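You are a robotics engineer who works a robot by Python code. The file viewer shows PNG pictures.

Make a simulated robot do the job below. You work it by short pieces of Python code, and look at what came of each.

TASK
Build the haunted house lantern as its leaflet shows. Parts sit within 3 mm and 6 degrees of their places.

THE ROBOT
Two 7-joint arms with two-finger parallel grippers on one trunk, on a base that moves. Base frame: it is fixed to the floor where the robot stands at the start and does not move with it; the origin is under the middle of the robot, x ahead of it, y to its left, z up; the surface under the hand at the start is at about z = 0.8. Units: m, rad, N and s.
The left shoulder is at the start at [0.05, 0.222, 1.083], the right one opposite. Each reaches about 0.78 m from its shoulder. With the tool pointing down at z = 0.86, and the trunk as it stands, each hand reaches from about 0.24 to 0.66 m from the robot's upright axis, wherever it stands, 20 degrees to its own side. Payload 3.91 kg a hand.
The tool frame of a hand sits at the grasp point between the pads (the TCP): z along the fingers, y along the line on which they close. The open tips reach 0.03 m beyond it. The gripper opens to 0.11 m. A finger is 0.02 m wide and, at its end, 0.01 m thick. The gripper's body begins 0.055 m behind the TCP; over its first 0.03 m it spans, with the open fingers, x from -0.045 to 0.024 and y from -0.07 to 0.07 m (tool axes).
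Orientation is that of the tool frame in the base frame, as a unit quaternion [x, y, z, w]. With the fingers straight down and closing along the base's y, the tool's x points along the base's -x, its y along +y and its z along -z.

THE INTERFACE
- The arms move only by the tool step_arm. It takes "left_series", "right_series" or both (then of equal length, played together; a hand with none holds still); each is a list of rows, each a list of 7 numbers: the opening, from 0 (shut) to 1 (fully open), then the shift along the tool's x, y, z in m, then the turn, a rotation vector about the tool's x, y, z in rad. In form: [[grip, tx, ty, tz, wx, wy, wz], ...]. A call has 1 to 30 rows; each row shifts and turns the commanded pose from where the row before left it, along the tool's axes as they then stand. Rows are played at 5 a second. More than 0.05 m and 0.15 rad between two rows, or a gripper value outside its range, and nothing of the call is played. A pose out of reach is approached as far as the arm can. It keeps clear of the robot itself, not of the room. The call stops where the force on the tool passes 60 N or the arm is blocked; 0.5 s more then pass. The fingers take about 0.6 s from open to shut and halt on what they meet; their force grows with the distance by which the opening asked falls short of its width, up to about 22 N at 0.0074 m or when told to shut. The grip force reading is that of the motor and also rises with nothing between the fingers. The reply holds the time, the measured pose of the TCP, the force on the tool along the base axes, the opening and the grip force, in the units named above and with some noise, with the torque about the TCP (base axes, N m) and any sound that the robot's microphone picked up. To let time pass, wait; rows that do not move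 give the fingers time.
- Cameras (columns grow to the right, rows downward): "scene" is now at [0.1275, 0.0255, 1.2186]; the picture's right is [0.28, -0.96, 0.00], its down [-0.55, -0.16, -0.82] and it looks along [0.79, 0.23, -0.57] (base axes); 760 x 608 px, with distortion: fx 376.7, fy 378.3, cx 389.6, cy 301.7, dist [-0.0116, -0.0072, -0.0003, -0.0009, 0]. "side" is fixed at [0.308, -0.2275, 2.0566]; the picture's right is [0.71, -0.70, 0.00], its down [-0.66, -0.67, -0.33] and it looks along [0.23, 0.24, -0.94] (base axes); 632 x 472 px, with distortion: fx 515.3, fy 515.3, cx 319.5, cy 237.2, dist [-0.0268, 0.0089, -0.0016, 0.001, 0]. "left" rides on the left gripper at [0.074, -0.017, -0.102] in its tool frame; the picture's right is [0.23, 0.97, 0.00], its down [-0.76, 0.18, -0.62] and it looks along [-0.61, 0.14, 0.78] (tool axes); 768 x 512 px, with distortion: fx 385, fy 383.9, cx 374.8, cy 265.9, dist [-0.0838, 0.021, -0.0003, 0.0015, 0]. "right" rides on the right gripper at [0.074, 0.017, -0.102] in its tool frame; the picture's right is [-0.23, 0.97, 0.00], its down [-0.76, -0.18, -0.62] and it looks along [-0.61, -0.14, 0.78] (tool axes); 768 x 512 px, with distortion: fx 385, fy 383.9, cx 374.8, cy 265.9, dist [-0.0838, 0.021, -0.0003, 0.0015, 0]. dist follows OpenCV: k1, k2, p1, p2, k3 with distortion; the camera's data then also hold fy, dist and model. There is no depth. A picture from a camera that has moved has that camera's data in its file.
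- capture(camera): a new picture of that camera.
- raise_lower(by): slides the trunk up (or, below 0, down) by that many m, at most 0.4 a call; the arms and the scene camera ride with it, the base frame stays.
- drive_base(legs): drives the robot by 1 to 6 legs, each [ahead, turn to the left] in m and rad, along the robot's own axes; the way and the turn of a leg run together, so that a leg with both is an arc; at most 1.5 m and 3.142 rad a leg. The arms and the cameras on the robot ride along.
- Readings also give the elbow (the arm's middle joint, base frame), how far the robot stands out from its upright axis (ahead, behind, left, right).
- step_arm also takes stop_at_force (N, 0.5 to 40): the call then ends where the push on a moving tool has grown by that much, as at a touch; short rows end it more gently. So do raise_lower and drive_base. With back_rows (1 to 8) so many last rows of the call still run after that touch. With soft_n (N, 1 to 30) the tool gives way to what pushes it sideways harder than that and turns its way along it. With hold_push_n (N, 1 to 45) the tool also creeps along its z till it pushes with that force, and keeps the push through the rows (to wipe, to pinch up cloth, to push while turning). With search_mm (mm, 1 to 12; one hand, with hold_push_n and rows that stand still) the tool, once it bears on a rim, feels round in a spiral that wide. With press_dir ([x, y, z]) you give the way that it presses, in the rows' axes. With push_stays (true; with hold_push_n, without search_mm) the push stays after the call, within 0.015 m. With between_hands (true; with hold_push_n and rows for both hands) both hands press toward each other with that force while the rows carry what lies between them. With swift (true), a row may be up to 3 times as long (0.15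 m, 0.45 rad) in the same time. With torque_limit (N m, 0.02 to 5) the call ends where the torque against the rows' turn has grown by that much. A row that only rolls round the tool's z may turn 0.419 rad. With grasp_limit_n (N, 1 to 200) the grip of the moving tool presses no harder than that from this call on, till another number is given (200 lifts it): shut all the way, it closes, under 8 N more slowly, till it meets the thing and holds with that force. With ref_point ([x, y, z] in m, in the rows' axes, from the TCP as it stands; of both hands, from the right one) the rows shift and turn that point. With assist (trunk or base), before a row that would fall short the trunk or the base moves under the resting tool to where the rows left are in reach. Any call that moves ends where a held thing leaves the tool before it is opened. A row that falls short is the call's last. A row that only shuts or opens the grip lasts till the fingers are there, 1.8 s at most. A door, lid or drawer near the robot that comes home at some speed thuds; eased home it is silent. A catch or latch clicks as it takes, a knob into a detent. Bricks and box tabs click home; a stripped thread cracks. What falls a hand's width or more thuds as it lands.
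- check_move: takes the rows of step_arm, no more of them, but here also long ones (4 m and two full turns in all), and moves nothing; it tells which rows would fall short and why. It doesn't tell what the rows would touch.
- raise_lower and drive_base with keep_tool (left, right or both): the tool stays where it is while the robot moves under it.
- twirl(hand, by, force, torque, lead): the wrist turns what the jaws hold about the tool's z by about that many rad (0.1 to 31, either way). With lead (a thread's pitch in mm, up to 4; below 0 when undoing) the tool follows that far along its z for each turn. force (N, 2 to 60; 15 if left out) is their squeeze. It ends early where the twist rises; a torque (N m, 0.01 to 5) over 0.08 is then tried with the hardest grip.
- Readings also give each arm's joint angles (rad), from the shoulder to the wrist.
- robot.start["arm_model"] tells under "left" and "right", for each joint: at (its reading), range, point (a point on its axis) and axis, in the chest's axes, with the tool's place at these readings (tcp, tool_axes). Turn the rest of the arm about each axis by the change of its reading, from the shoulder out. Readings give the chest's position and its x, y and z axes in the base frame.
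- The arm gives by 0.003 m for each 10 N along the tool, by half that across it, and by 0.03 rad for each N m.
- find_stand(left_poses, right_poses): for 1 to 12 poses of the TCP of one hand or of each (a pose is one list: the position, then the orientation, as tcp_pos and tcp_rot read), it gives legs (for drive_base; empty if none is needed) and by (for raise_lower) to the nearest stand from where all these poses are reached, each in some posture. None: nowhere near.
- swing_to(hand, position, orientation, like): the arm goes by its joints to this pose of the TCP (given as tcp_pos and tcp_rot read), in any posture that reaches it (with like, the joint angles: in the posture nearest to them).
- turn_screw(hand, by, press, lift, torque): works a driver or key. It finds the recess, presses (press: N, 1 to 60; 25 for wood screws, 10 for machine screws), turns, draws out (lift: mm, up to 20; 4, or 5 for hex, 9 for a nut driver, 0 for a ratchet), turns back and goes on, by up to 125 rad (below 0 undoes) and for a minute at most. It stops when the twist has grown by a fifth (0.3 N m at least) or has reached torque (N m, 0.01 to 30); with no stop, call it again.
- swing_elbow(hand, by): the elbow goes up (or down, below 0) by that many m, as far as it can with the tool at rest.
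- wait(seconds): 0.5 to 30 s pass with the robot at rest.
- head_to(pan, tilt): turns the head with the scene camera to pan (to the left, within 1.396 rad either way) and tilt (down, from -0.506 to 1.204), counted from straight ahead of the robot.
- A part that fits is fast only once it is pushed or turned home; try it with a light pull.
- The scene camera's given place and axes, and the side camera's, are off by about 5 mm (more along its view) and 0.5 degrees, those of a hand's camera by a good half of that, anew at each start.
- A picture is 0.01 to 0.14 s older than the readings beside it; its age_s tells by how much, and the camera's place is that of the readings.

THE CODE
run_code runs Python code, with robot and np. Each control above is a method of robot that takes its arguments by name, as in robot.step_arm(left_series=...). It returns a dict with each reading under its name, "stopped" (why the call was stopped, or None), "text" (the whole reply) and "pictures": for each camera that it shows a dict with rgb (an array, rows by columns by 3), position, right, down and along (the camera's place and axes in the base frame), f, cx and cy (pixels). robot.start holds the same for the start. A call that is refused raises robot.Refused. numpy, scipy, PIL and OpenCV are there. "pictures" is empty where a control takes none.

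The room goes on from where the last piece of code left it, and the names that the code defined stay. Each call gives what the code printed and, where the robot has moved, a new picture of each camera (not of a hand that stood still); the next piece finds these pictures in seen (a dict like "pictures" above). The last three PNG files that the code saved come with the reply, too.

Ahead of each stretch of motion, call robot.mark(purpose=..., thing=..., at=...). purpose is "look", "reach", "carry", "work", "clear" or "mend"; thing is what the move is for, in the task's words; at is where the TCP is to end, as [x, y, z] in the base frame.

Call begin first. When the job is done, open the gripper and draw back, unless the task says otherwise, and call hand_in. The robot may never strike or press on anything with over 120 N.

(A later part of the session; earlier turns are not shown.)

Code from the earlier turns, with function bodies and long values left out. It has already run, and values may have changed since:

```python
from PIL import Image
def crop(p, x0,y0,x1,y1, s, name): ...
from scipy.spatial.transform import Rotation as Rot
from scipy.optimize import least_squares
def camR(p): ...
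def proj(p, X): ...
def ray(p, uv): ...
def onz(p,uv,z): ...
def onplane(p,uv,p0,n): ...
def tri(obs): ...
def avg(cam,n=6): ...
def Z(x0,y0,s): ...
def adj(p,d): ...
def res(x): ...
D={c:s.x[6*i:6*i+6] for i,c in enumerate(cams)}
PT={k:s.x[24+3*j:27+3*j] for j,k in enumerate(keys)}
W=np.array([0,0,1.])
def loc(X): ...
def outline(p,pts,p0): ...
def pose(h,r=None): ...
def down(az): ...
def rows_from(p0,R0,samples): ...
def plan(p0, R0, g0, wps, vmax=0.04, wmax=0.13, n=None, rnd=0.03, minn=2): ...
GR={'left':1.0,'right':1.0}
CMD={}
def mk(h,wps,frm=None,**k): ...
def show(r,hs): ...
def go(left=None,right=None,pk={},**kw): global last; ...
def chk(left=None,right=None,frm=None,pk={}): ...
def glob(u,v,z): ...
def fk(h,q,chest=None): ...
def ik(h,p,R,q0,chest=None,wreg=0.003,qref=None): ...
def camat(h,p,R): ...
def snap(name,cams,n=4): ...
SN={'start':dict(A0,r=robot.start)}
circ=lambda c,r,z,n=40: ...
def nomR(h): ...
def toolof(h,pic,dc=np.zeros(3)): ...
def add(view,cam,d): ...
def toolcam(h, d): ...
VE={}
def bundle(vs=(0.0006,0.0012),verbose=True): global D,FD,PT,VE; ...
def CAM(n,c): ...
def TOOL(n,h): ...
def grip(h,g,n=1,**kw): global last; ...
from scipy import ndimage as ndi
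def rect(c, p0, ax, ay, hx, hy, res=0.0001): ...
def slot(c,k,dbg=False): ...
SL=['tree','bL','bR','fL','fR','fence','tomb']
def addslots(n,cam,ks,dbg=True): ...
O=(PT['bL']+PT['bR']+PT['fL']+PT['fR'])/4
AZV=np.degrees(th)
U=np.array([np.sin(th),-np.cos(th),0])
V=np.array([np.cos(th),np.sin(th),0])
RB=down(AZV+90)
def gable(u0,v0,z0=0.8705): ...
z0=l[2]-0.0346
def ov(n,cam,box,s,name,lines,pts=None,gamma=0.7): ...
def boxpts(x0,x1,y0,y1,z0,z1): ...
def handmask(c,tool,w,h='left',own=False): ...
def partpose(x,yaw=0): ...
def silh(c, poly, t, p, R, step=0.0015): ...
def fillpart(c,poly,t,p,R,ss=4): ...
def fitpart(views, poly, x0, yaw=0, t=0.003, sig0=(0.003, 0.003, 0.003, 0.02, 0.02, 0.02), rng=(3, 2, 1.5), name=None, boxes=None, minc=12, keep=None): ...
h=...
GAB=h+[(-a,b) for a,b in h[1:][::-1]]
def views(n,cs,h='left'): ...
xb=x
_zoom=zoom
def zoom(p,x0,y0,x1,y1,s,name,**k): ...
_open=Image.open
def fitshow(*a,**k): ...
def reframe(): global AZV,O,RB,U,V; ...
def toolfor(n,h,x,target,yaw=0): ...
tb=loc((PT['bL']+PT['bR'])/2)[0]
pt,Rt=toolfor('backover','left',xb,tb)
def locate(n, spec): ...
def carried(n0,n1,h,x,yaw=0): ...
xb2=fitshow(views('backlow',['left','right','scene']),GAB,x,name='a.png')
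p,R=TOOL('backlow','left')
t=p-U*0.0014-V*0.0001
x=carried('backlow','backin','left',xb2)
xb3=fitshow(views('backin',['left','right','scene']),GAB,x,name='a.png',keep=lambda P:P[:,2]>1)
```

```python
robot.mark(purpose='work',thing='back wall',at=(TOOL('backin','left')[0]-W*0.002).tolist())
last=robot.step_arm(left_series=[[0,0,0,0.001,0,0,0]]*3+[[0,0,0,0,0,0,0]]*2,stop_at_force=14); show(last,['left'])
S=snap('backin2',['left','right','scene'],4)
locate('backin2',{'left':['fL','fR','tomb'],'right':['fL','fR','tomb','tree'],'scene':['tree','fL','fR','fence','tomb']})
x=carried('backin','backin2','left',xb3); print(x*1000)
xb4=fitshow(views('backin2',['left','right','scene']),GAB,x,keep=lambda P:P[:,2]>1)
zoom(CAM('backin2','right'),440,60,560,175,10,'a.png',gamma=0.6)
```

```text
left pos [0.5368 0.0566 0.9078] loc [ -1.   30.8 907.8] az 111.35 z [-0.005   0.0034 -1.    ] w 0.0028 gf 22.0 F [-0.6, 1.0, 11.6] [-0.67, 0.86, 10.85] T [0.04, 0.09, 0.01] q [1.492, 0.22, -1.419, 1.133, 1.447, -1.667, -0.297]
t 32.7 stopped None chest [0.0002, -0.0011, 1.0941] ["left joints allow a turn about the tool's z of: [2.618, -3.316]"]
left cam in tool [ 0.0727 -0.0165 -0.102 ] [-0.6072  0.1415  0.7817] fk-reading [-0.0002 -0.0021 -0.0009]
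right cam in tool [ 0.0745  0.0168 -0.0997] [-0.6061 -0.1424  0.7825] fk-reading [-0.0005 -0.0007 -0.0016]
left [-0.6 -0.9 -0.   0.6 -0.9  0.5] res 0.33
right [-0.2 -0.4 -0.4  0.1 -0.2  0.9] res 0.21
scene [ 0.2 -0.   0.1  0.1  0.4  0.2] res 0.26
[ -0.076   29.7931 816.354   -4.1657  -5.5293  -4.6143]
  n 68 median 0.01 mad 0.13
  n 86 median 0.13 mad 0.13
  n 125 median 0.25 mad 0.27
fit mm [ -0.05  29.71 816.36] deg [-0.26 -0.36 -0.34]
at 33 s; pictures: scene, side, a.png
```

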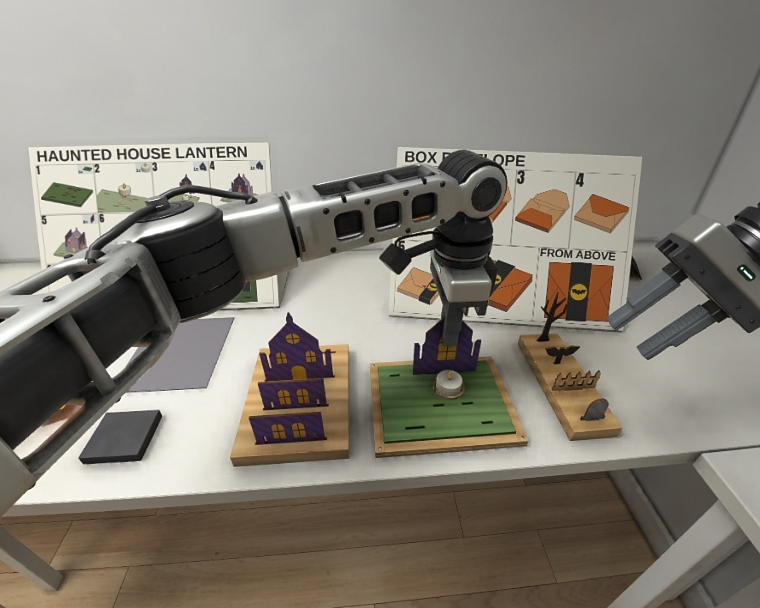

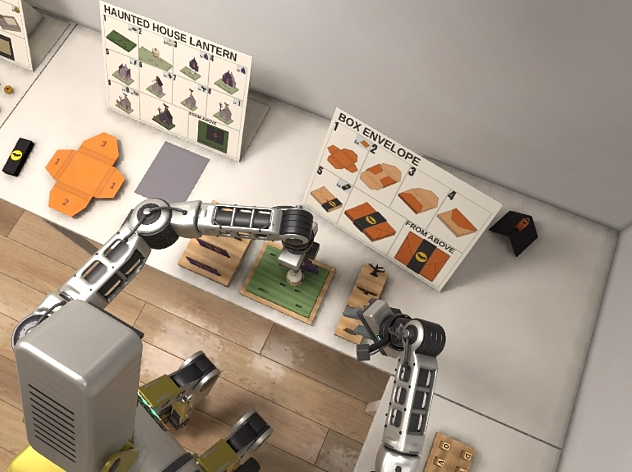

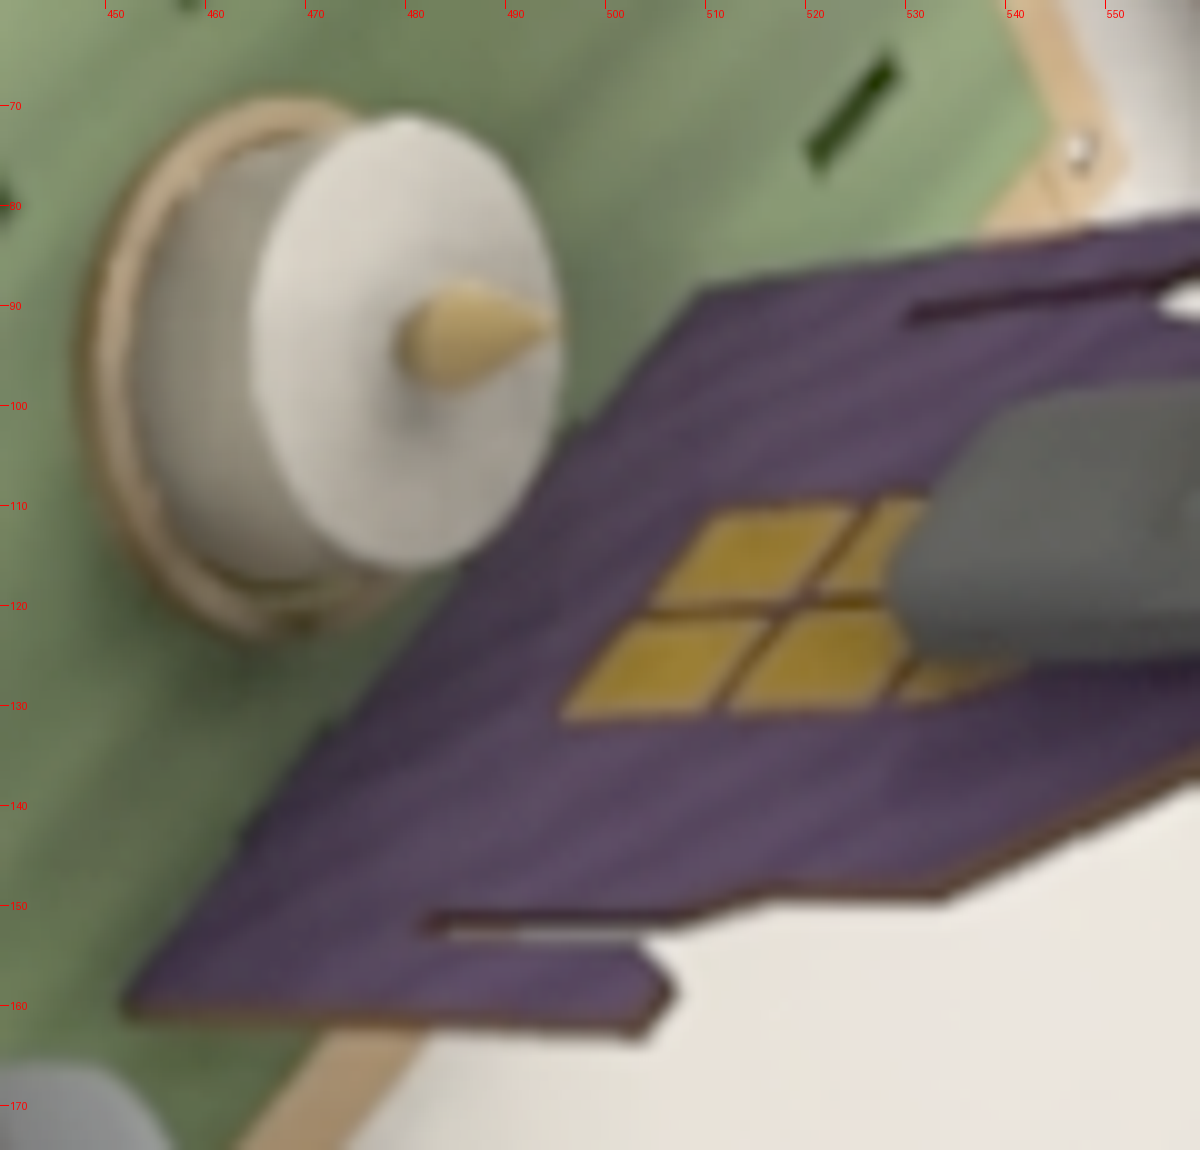

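```python
p,R=TOOL('backin2','left')
robot.mark(purpose='clear',thing='back wall',at=(p+W*0.075).tolist())
last=robot.step_arm(left_series=[[0,0,0,-0.004,0,0,0],[0.2,0,0,0,0,0,0]]); GR['left']=0.2; show(last,['left'])
CMD['left']=(p,R)
robot.mark(purpose='reach',thing='front wall',at=glob(-0.2135,0.0316,0.905).tolist())
go(left=[(p+W*0.09,R,0.25),(glob(-0.2135,0.0316,1.0),RB,0.25),(glob(-0.2135,0.0316,0.935),RB,0.22)],pk=dict(vmax=0.035,rnd=0.025))
S=snap('overfront',['left','right','scene'],4)
p,R=TOOL('overfront','left'); print(loc(p)*1000,R.as_matrix())
c=CAM('overfront','left')
xf=fitshow([(c,handmask(c,(p,R),last['left_gripper_width'],own=True))],GAB,[-0.2135,0.0316,0.8125,0,0,0],sig0=(0.002,0.002,0.0005,0.01,0.003,0.01),keep=lambda P:P[:,2]>9,name='a.png',rng=(5,3,2))
locate('overfront',{'right':['fL','fR','tomb','tree'],'scene':['tree','fL','fR','fence','tomb']})
xbk=fitshow([(CAM('overfront',c),None) for c in ['right','scene']],GAB,xb4,keep=lambda P:P[:,2]>1,name='b.png')
```

```text
left pos [0.5366 0.0558 0.9058] loc [ -0.4  30.3 905.8] az 111.35 z [-0.005   0.0034 -1.    ] w 0.0217 gf 0.1 F [0.0, -0.4, -0.3]  T [0.02, -0.01, -0.02] q [1.491, 0.223, -1.419, 1.136, 1.445, -1.663, -0.293]
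t 33.4 stopped None chest [0.0001, 0.0001, 1.0938] ["left joints allow a turn about the tool's z of: [2.618, -3.316]"]
left pos [0.4589 0.255  0.9346] loc [-214.2   30.4  934.6] az 111.44 z [ 0.0028  0.0005 -1.    ] w 0.0248 gf 0.1 F [0.1, -0.7, 0.0]  T [0.02, 0.0, -0.02] q [1.573, 0.922, -1.454, 1.728, 1.587, -1.686, -0.389]
t 36.4 stopped None chest [0.0007, 0.0001, 1.09] ["left joints allow a turn about the tool's z of: [2.618, -3.316]"]
left cam in tool [ 0.0731 -0.0162 -0.102 ] [-0.6061  0.1418  0.7827] fk-reading [ 0.0005 -0.0002  0.0022]
right cam in tool [ 0.0735  0.0161 -0.101 ] [-0.6076 -0.1441  0.781 ] fk-reading [0.0003 0.0006 0.0014]
[[-213.4437   31.2234  934.5053]] [[-0.3662  0.9305  0.0026]
 [ 0.9305  0.3662  0.0017]
 [ 0.0006  0.003  -1.    ]]
  n 147 median -0.0 mad 0.12
fit mm [-213.32   32.19  812.12] deg [-0.06  0.08  0.  ]
right [ 0.7 -0.4 -0.7  1.   0.9  0.3] res 0.15
scene [ 0.2 -0.   0.  -0.1  0.3 -0.1] res 0.13
  n 177 median 0.03 mad 0.12
  n 182 median 0.25 mad 0.25
fit mm [ -0.43  30.06 816.03] deg [ 0.17  0.02 -0.27]
at 36 s; pictures: scene, left, side, a.png, b.png
```

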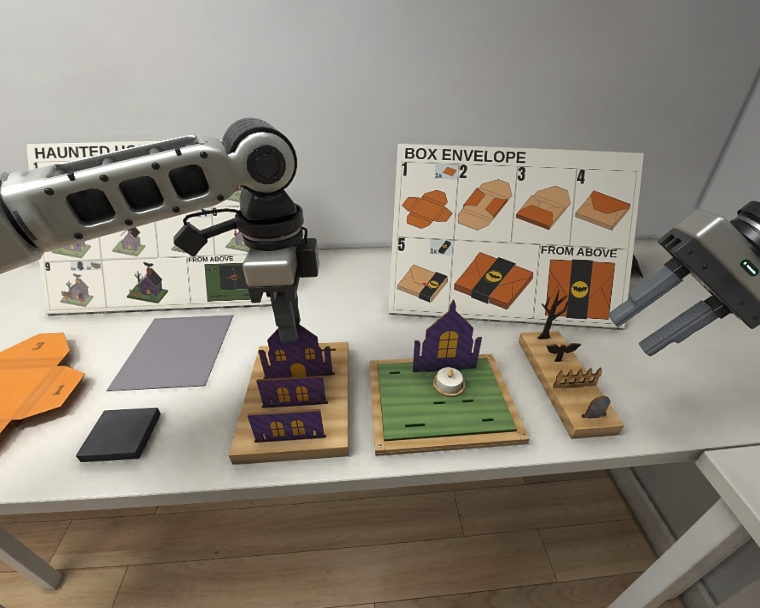

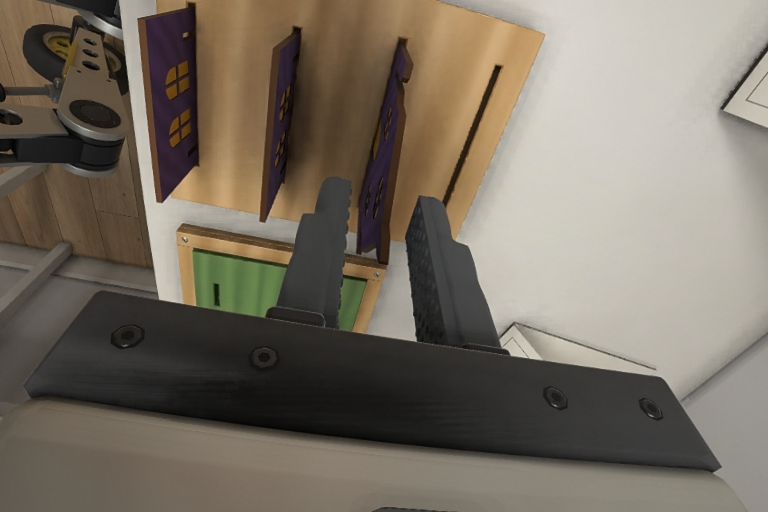

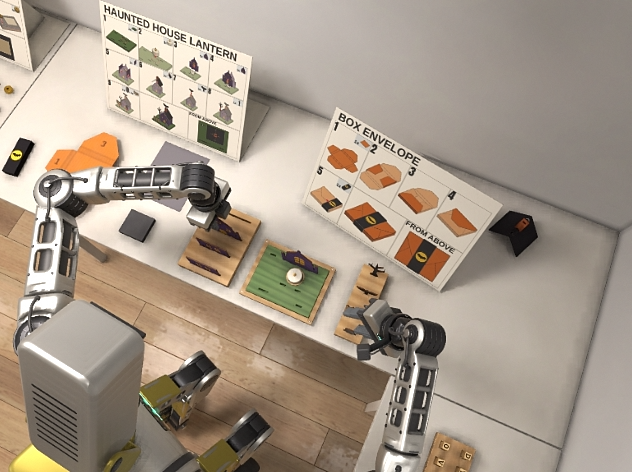

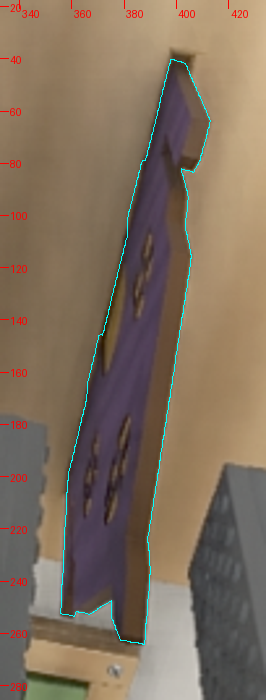

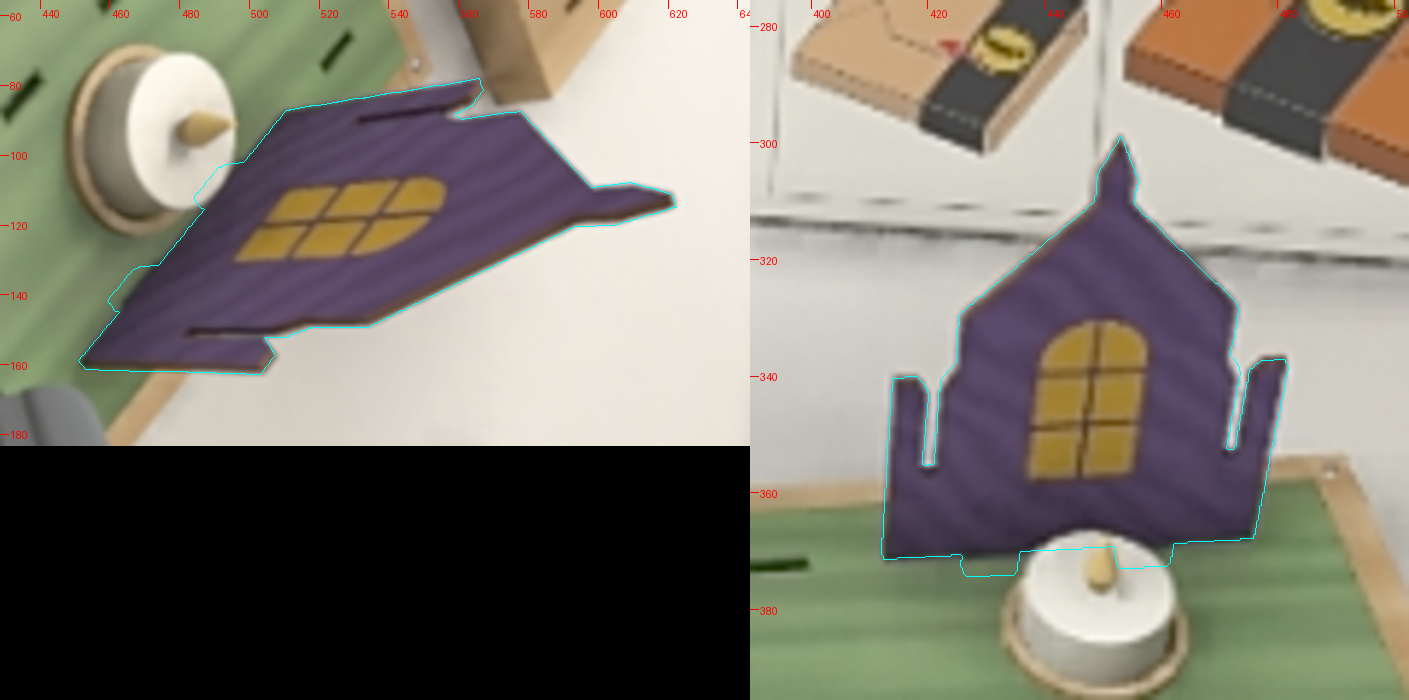

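```python
p,R=TOOL('overfront','left'); CMD['left']=(p,R)
t=glob(xf[0],xf[1],0.905)
go(left=[(t,R,0.12)],pk=dict(vmax=0.012))
grip('left',0.0)
S=snap('gripfront',['left'],3)
p,R=TOOL('gripfront','left'); print(loc(p)*1000); CMD['left']=(p,R)
F=np.array(last['left_ft_force'])
if last['left_gripper_width']<0.005 and np.linalg.norm(F)<5:
    robot.mark(purpose='carry',thing='front wall',at=glob(0,-0.03,0.908).tolist())
    go(left=[(p+W*0.02,R,0),(p+W*0.075,R,0),(glob(-0.10,-0.025,0.975),RB,0),(glob(0,-0.03,0.96),RB,0),(glob(0,-0.03,0.924),RB,0)],pk=dict(vmax=0.022,rnd=0.02))
    S=snap('frontover',['left','right','scene'],4)
    p,R=TOOL('frontover','left'); print(loc(p)*1000,R.as_matrix())
```

```text
left pos [0.4601 0.2554 0.9065] loc [-214.1   31.6  906.5] az 111.44 z [ 0.0028  0.0005 -1.    ] w 0.0127 gf 0.1 F [-0.4, -0.1, -0.1]  T [0.02, -0.01, -0.02] q [1.513, 0.922, -1.473, 1.726, 1.539, -1.627, -0.394]
t 37.6 stopped None chest [0.0007, 0.0001, 1.09] ["left joints allow a turn about the tool's z of: [2.618, -3.316]"]
left pos [0.4598 0.2552 0.9063] loc [-214.    31.3  906.3] az 111.35 z [ 0.0028  0.0005 -1.    ] w 0.0028 gf 22.4 F [-1.8, 0.1, 0.3] [-0.07, -0.21, 0.02] T [-0.06, 0.14, -0.03] q [1.511, 0.92, -1.473, 1.724, 1.543, -1.627, -0.396]
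t 38.2 stopped None chest [0.0006, 0.0001, 1.09] ["left joints allow a turn about the tool's z of: [2.618, -3.316]"]
left cam in tool [ 0.0718 -0.0172 -0.0999] [-0.6052  0.1408  0.7835] fk-reading [ 0.001  -0.0009 -0.0008]
[[-212.0907   31.0497  904.006 ]]
left pos [0.4811 0.035  0.924 ] loc [ -1.2 -28.9 924. ] az 111.44 z [ 0.0028  0.0005 -1.    ] w 0.0028 gf 21.6 F [0.4, 0.0, -1.1]  T [-0.01, 0.0, -0.01] q [1.58, 0.29, -1.504, 1.429, 1.566, -1.641, -0.056]
t 42.0 stopped None chest [0.0005, -0.0004, 1.0902] ["left joints allow a turn about the tool's z of: [2.793, -2.967]"]
left cam in tool [ 0.0752 -0.0181 -0.1019] [-0.6053  0.1426  0.7832] fk-reading [-0.0007  0.0004  0.0003]
right cam in tool [ 0.0735  0.0161 -0.101 ] [-0.6072 -0.1442  0.7813] fk-reading [ 0.0003 -0.0005 -0.0004]
[[ -2.5542 -29.842  923.7486]] [[-0.3662  0.9305  0.0032]
 [ 0.9305  0.3662  0.0031]
 [ 0.0017  0.0041 -1.    ]]
at 42 s; pictures: scene, left, side
```

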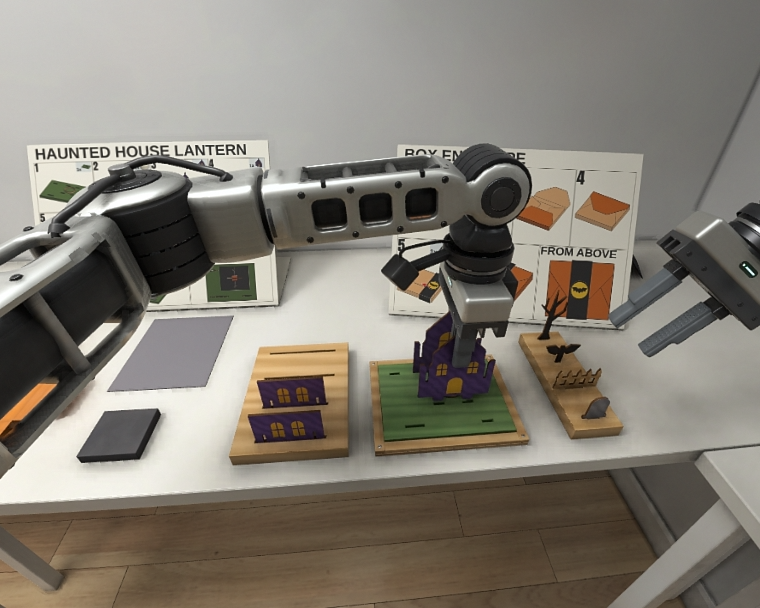

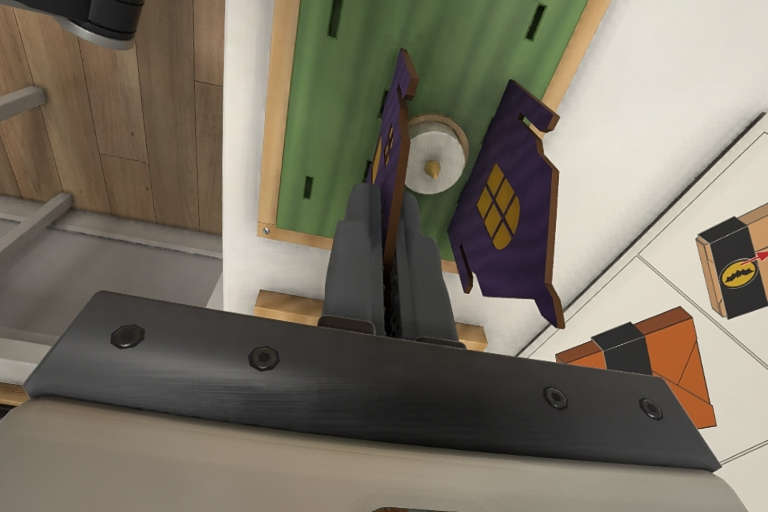

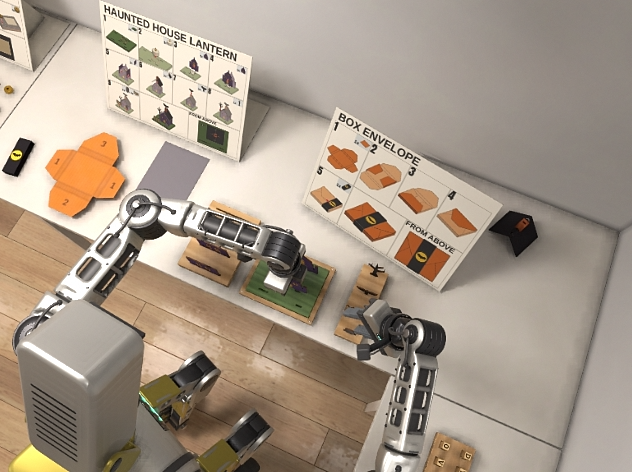

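```python
locate('frontover',{'left':['fence','tree','tomb'],'right':['tomb'],'scene':['tree','fL','fR','fence','tomb']})
x=carried('gripfront','frontover','left',xf); print(x*1000)
xf1=fitshow(views('frontover',['left','right','scene']),GAB,x,name='a.png')
zoom(CAM('frontover','right'),380,10,600,180,6,'b.png',gamma=0.7,pts=proj(CAM('frontover','right'),[PT[k] for k in SL+['sNR']]))
print(loc((PT['fL']+PT['fR'])/2))
```

```text
Traceback (most recent call last):
  File "code35", line 2, in <module>
    locate('frontover',{'left':['fence','tree','tomb'],'right':['tomb'],'scene':['tree','fL','fR','fence','tomb']})
    ~~~~~~^^^^^^^^^^^^^^^^^^^^^^^^^^^^^^^^^^^^^^^^^^^^^^^^^^^^^^^^^^^^^^^^^^^^^^^^^^^^^^^^^^^^^^^^^^^^^^^^^^^^^^^^^
  File "code30", line 29, in locate
    c=CAM(n,cam); uv=np.array([slot(c,k) for k in ks]); X=np.array([PT[k] for k in ks]); c0=adj(SN[n][cam],D[cam])
                     ~~~~~~~~^^^^^^^^^^^^^^^^^^^^^^^^^
ValueError: setting an array element with a sequence. The requested array has an inhomogeneous shape after 1 dimensions. The detected shape was (3,) + inhomogeneous part.
at 42 s; pictures: none, as the robot has not moved
```

```python
def screw(c,k):
    p=PT[k].copy()
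    for it in range(2):
        im,xs,ys=rect(c,p,U,V,0.0045,0.0045); f=im.astype(float); g=(f[...,0]-f[...,2])/(f.sum(2)+1)
        gx,gy=np.meshgrid(xs,ys); rr=np.hypot(gx,gy); bg=np.median(g[(rr>0.0036)&(rr<0.0045)]); fg=np.percentile(g[rr<0.004],10)
        m=(g<(bg+fg)/2)&(rr<0.0045); lab,n=ndi.label(m); i=np.argmax(ndi.sum(m,lab,range(1,n+1)))+1; m=ndi.binary_fill_holes(lab==i)
        p=p+U*gx[m].mean()+V*gy[m].mean()
    return proj(c,p)[0]
def feat(c,k): return screw(c,k) if k in('sNR','sNL','sFR','sFL') else slot(c,k)
def locate(n,spec,sv=(0.0008,0.0015)):
    for cam,ks in spec.items():
        VE.pop((n,cam),None)
        for it in range(2):
            c=CAM(n,cam); uv=np.array([feat(c,k) for k in ks]); X=np.array([PT[k] for k in ks]); c0=adj(SN[n][cam],D[cam])
            sg=np.array([0.4 if k[0]=='s' else 0.25 for k in ks])[:,None]
            s=least_squares(lambda d:np.r_[((proj(adj(c0,d),X)-uv)/sg).ravel(),d/np.array([sv[0]]*3+[sv[1]]*3)],np.zeros(6),x_scale=0.001,loss='soft_l1')
            VE[(n,cam)]=s.x
        print(cam,np.round(s.x*1000,1),'res',dict(zip(ks,np.round(np.abs(proj(CAM(n,cam),X)-uv).max(1),2).tolist())))
locate('frontover',{'left':['tree','tomb','sNR'],'right':['tomb','sNR'],'scene':['tree','fL','fR','fence','tomb','sNR','sNL']})
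x=carried('gripfront','frontover','left',xf); print(x*1000)
xf1=fitshow(views('frontover',['left','right','scene']),GAB,x,name='a.png')
zoom(CAM('frontover','right'),330,10,600,180,5,'b.png',gamma=0.7,pts=proj(CAM('frontover','right'),[PT[k] for k in SL+['sNR']]))
print(loc((PT['fL']+PT['fR'])/2))
fitshow(views('frontover',['left']),GAB,xbk,keep=lambda P:P[:,2]>1,sig0=(0.002,0.002,0.0003,0.003,0.002,0.003))
```

```text
left [-0.   0.4  0.7 -0.3 -0.1  0.3] res {'tree': 0.04, 'tomb': 0.04, 'sNR': 0.1}
right [ 0.8 -0.8 -0.3  0.9  0.7  0.2] res {'tomb': 0.06, 'sNR': 0.08}
scene [ 0.2  0.1  0.6 -0.1  0.3  0.4] res {'tree': 0.2, 'fL': 1.19, 'fR': 1.31, 'fence': 0.16, 'tomb': 0.1, 'sNR': 1.03, 'sNL': 0.28}
[ -3.0539 -28.2623 831.5656   2.363    1.3792   0.3521]
  n 88 median 0.26 mad 0.26
  n 97 median -0.07 mad 0.12
  n 140 median 0.13 mad 0.26
fit mm [ -2.36 -29.52 831.3 ] deg [ 0.2  -0.61 -0.05]
[[-0.0003 -0.03    0.8149]]
  n 165 median 0.01 mad 0.12
fit mm [ -0.25  30.2  815.92] deg [-0.13  0.09  0.33]
at 42 s; pictures: a.png, b.png
```

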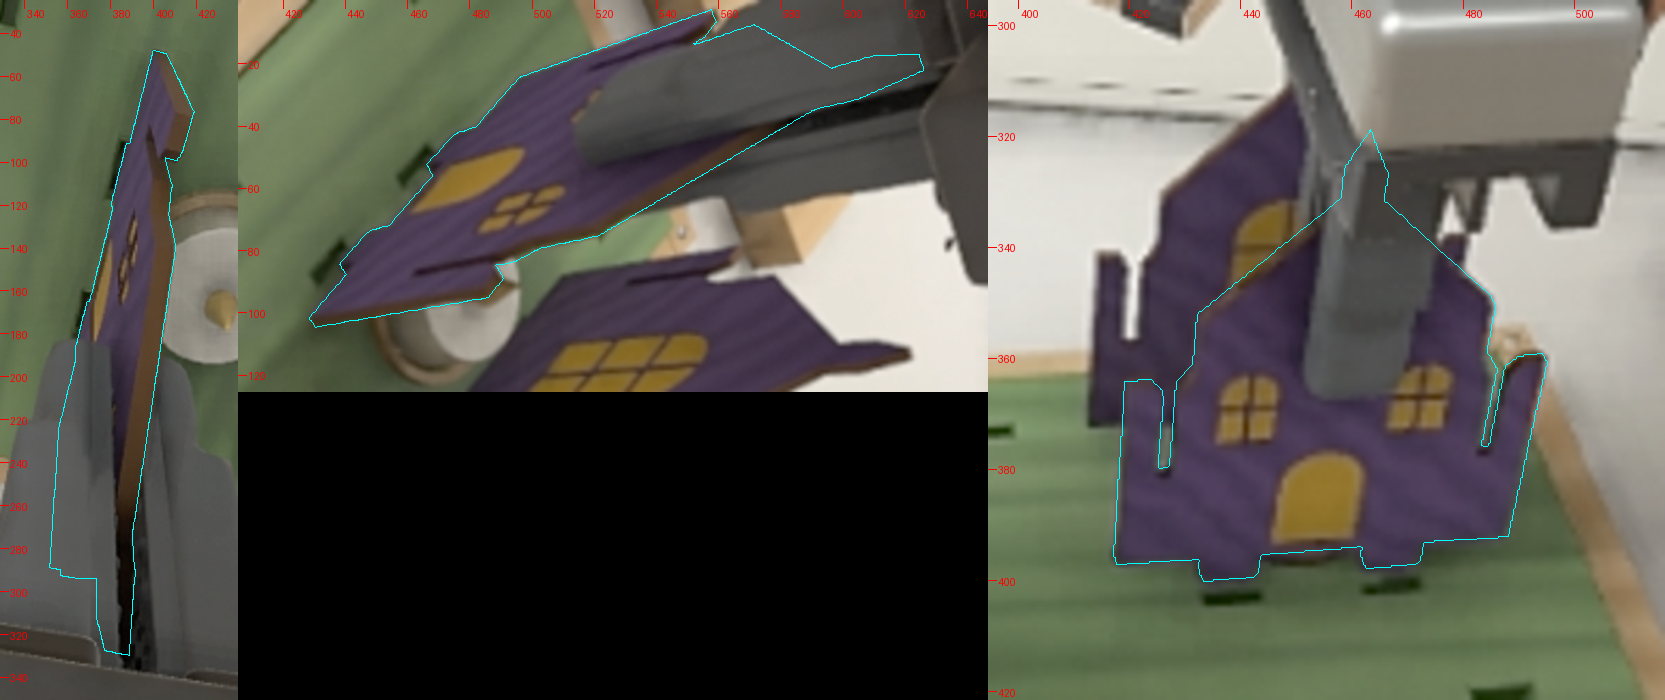

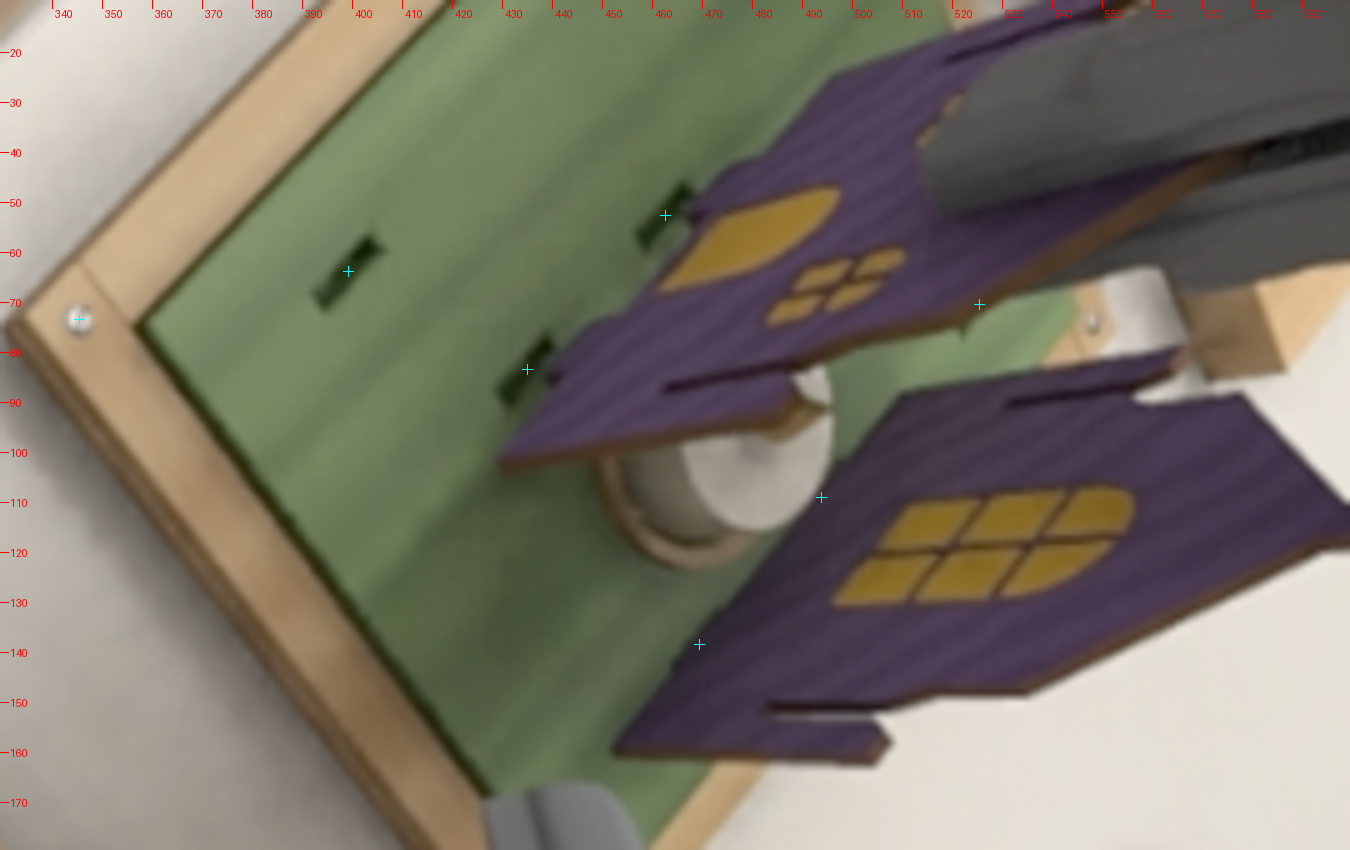

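```python
x=xf1.copy(); x[3:]*=0.6
pt,Rt=toolfor('frontover','left',x,np.array([-0.0003,-0.03,0.816]))
CMD['left']=TOOL('frontover','left')
go(left=[(pt+W*0.0105,Rt,0),(pt-W*0.004,Rt,0)],pk=dict(vmax=0.002,rnd=0.0),stop_at_force=10)
S=snap('frontin',['left','right','scene'],4)
locate('frontin',{'left':['tree','tomb','sNR','fence'],'right':['tomb','sNR'],'scene':['tree','fence','tomb','sNL']})
x=carried('frontover','frontin','left',xf1); print(x*1000)
xf2=fitshow(views('frontin',['left','right','scene']),GAB,x,name='a.png',keep=lambda P:P[:,2]>1)
```

```text
left pos [0.4817 0.0321 0.9091] loc [  1.8 -29.4 909.1] az 111.6 z [-0.0066  0.0045 -1.    ] w 0.0028 gf 21.9 F [-0.5, 2.1, 5.6]  T [-0.08, -0.02, 0.01] q [1.55, 0.276, -1.517, 1.407, 1.546, -1.621, -0.065]
t 44.6 stopped None chest [0.0, -0.0002, 1.0902] ["left joints allow a turn about the tool's z of: [2.793, -2.967]"]
left cam in tool [ 0.0758 -0.0169 -0.1012] [-0.6073  0.141   0.782 ] fk-reading [ 0.      0.0008 -0.0017]
right cam in tool [ 0.0735  0.0162 -0.1008] [-0.6081 -0.145   0.7805] fk-reading [ 0.0003 -0.0004 -0.0008]
Traceback (most recent call last):
  File "code37", line 7, in <module>
    locate('frontin',{'left':['tree','tomb','sNR','fence'],'right':['tomb','sNR'],'scene':['tree','fence','tomb','sNL']})
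    ~~~~~~^^^^^^^^^^^^^^^^^^^^^^^^^^^^^^^^^^^^^^^^^^^^^^^^^^^^^^^^^^^^^^^^^^^^^^^^^^^^^^^^^^^^^^^^^^^^^^^^^^^^^^^^^^^^^^^
  File "code36", line 15, in locate
    c=CAM(n,cam); uv=np.array([feat(c,k) for k in ks]); X=np.array([PT[k] for k in ks]); c0=adj(SN[n][cam],D[cam])
                     ~~~~~~~~^^^^^^^^^^^^^^^^^^^^^^^^^
ValueError: setting an array element with a sequence. The requested array has an inhomogeneous shape after 1 dimensions. The detected shape was (4,) + inhomogeneous part.
at 45 s; pictures: scene, left, side
```

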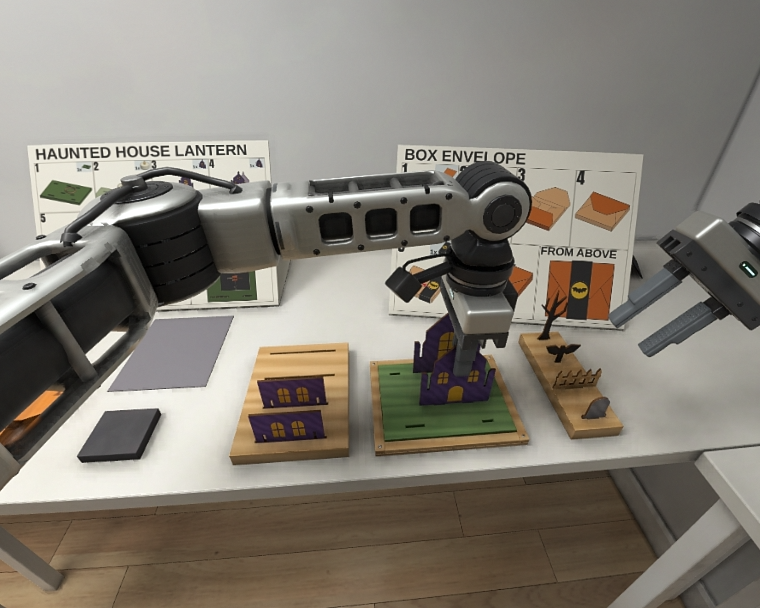

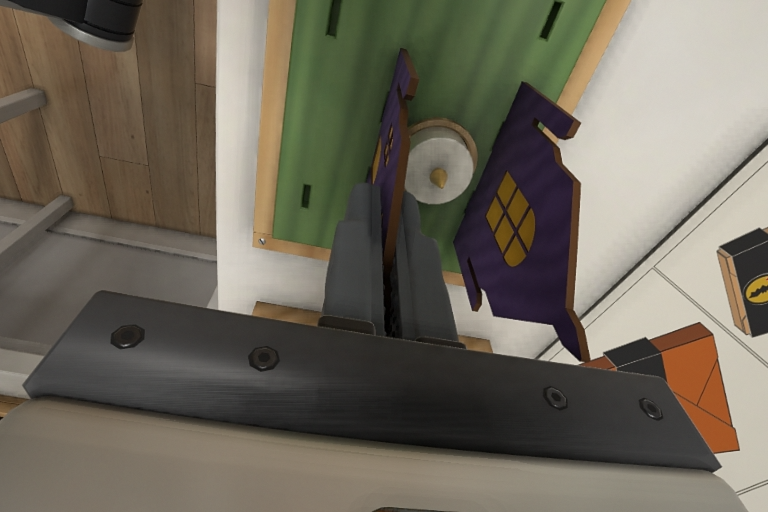

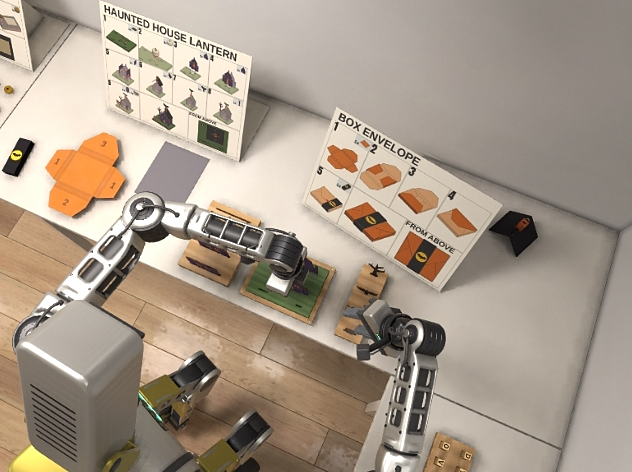

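```python
locate('frontin',{'left':['tree','tomb','sNR'],'right':['tomb','sNR'],'scene':['tree','fence','tomb','sNL']})
x=carried('frontover','frontin','left',xf1); print(x*1000)
xf2=fitshow(views('frontin',['left','right','scene']),GAB,x,name='a.png',keep=lambda P:P[:,2]>1)
hs=[(0,57),(41.5,57),(41.5,0),(34,0),(31.7,3),(31.7,21.5),(28.3,21.5),(28.3,3),(26,0)]
SIDE=hs[1:]+[(-a,b) for a,b in hs[1:][::-1]]
vs=[(CAM('overfront','left'),None),(CAM('overback','left'),None),(CAM('atback','left'),None),(CAM('frontin','scene'),None)]
xs2=fitshow(vs,SIDE,[-0.2137,-0.0204,0.811,0,0,0],keep=lambda P:P[:,2]>10,name='b.png',rng=(4,3,2))
xs1=fitshow(vs,SIDE,[-0.2137,-0.0724,0.811,0,0,0],keep=lambda P:P[:,2]>10,name='c.png',rng=(4,3,2))
```

```text
left [-0.3  0.8  0.9 -0.3 -0.7  1.3] res {'tree': 0.09, 'tomb': 0.08, 'sNR': 0.23}
right [ 0.9 -0.8 -0.3  0.7  0.6  0.4] res {'tomb': 0.01, 'sNR': 0.14}
scene [ 0.1 -0.1  0.   0.2  0.3  0.1] res {'tree': 0.05, 'fence': 0.17, 'tomb': 0.07, 'sNL': 0.26}
[  0.2624 -29.9692 815.9875  -3.7484  -5.6305  -1.6378]
  n 31 median 0.02 mad 0.14
  n 58 median 0.01 mad 0.12
  n 113 median 0.14 mad 0.26
fit mm [  0.18 -29.94 816.83] deg [-0.16 -0.09 -0.13]
  n 114 median 0.01 mad 0.23
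  n 86 median -0.44 mad 1.13
  n 94 median 0.14 mad 0.25
  n 111 median 0.11 mad 0.39
fit mm [-214.52  -19.06  813.53] deg [ 0.3   0.91 -0.89]
  n 124 median 0.18 mad 0.29
  n 30 median -0.05 mad 1.82
  n 41 median 0.55 mad 0.55
  n 118 median 0.0 mad 0.23
fit mm [-213.13  -72.22  810.94] deg [-0.17  0.37 -0.64]
at 45 s; pictures: a.png, b.png, c.png
```

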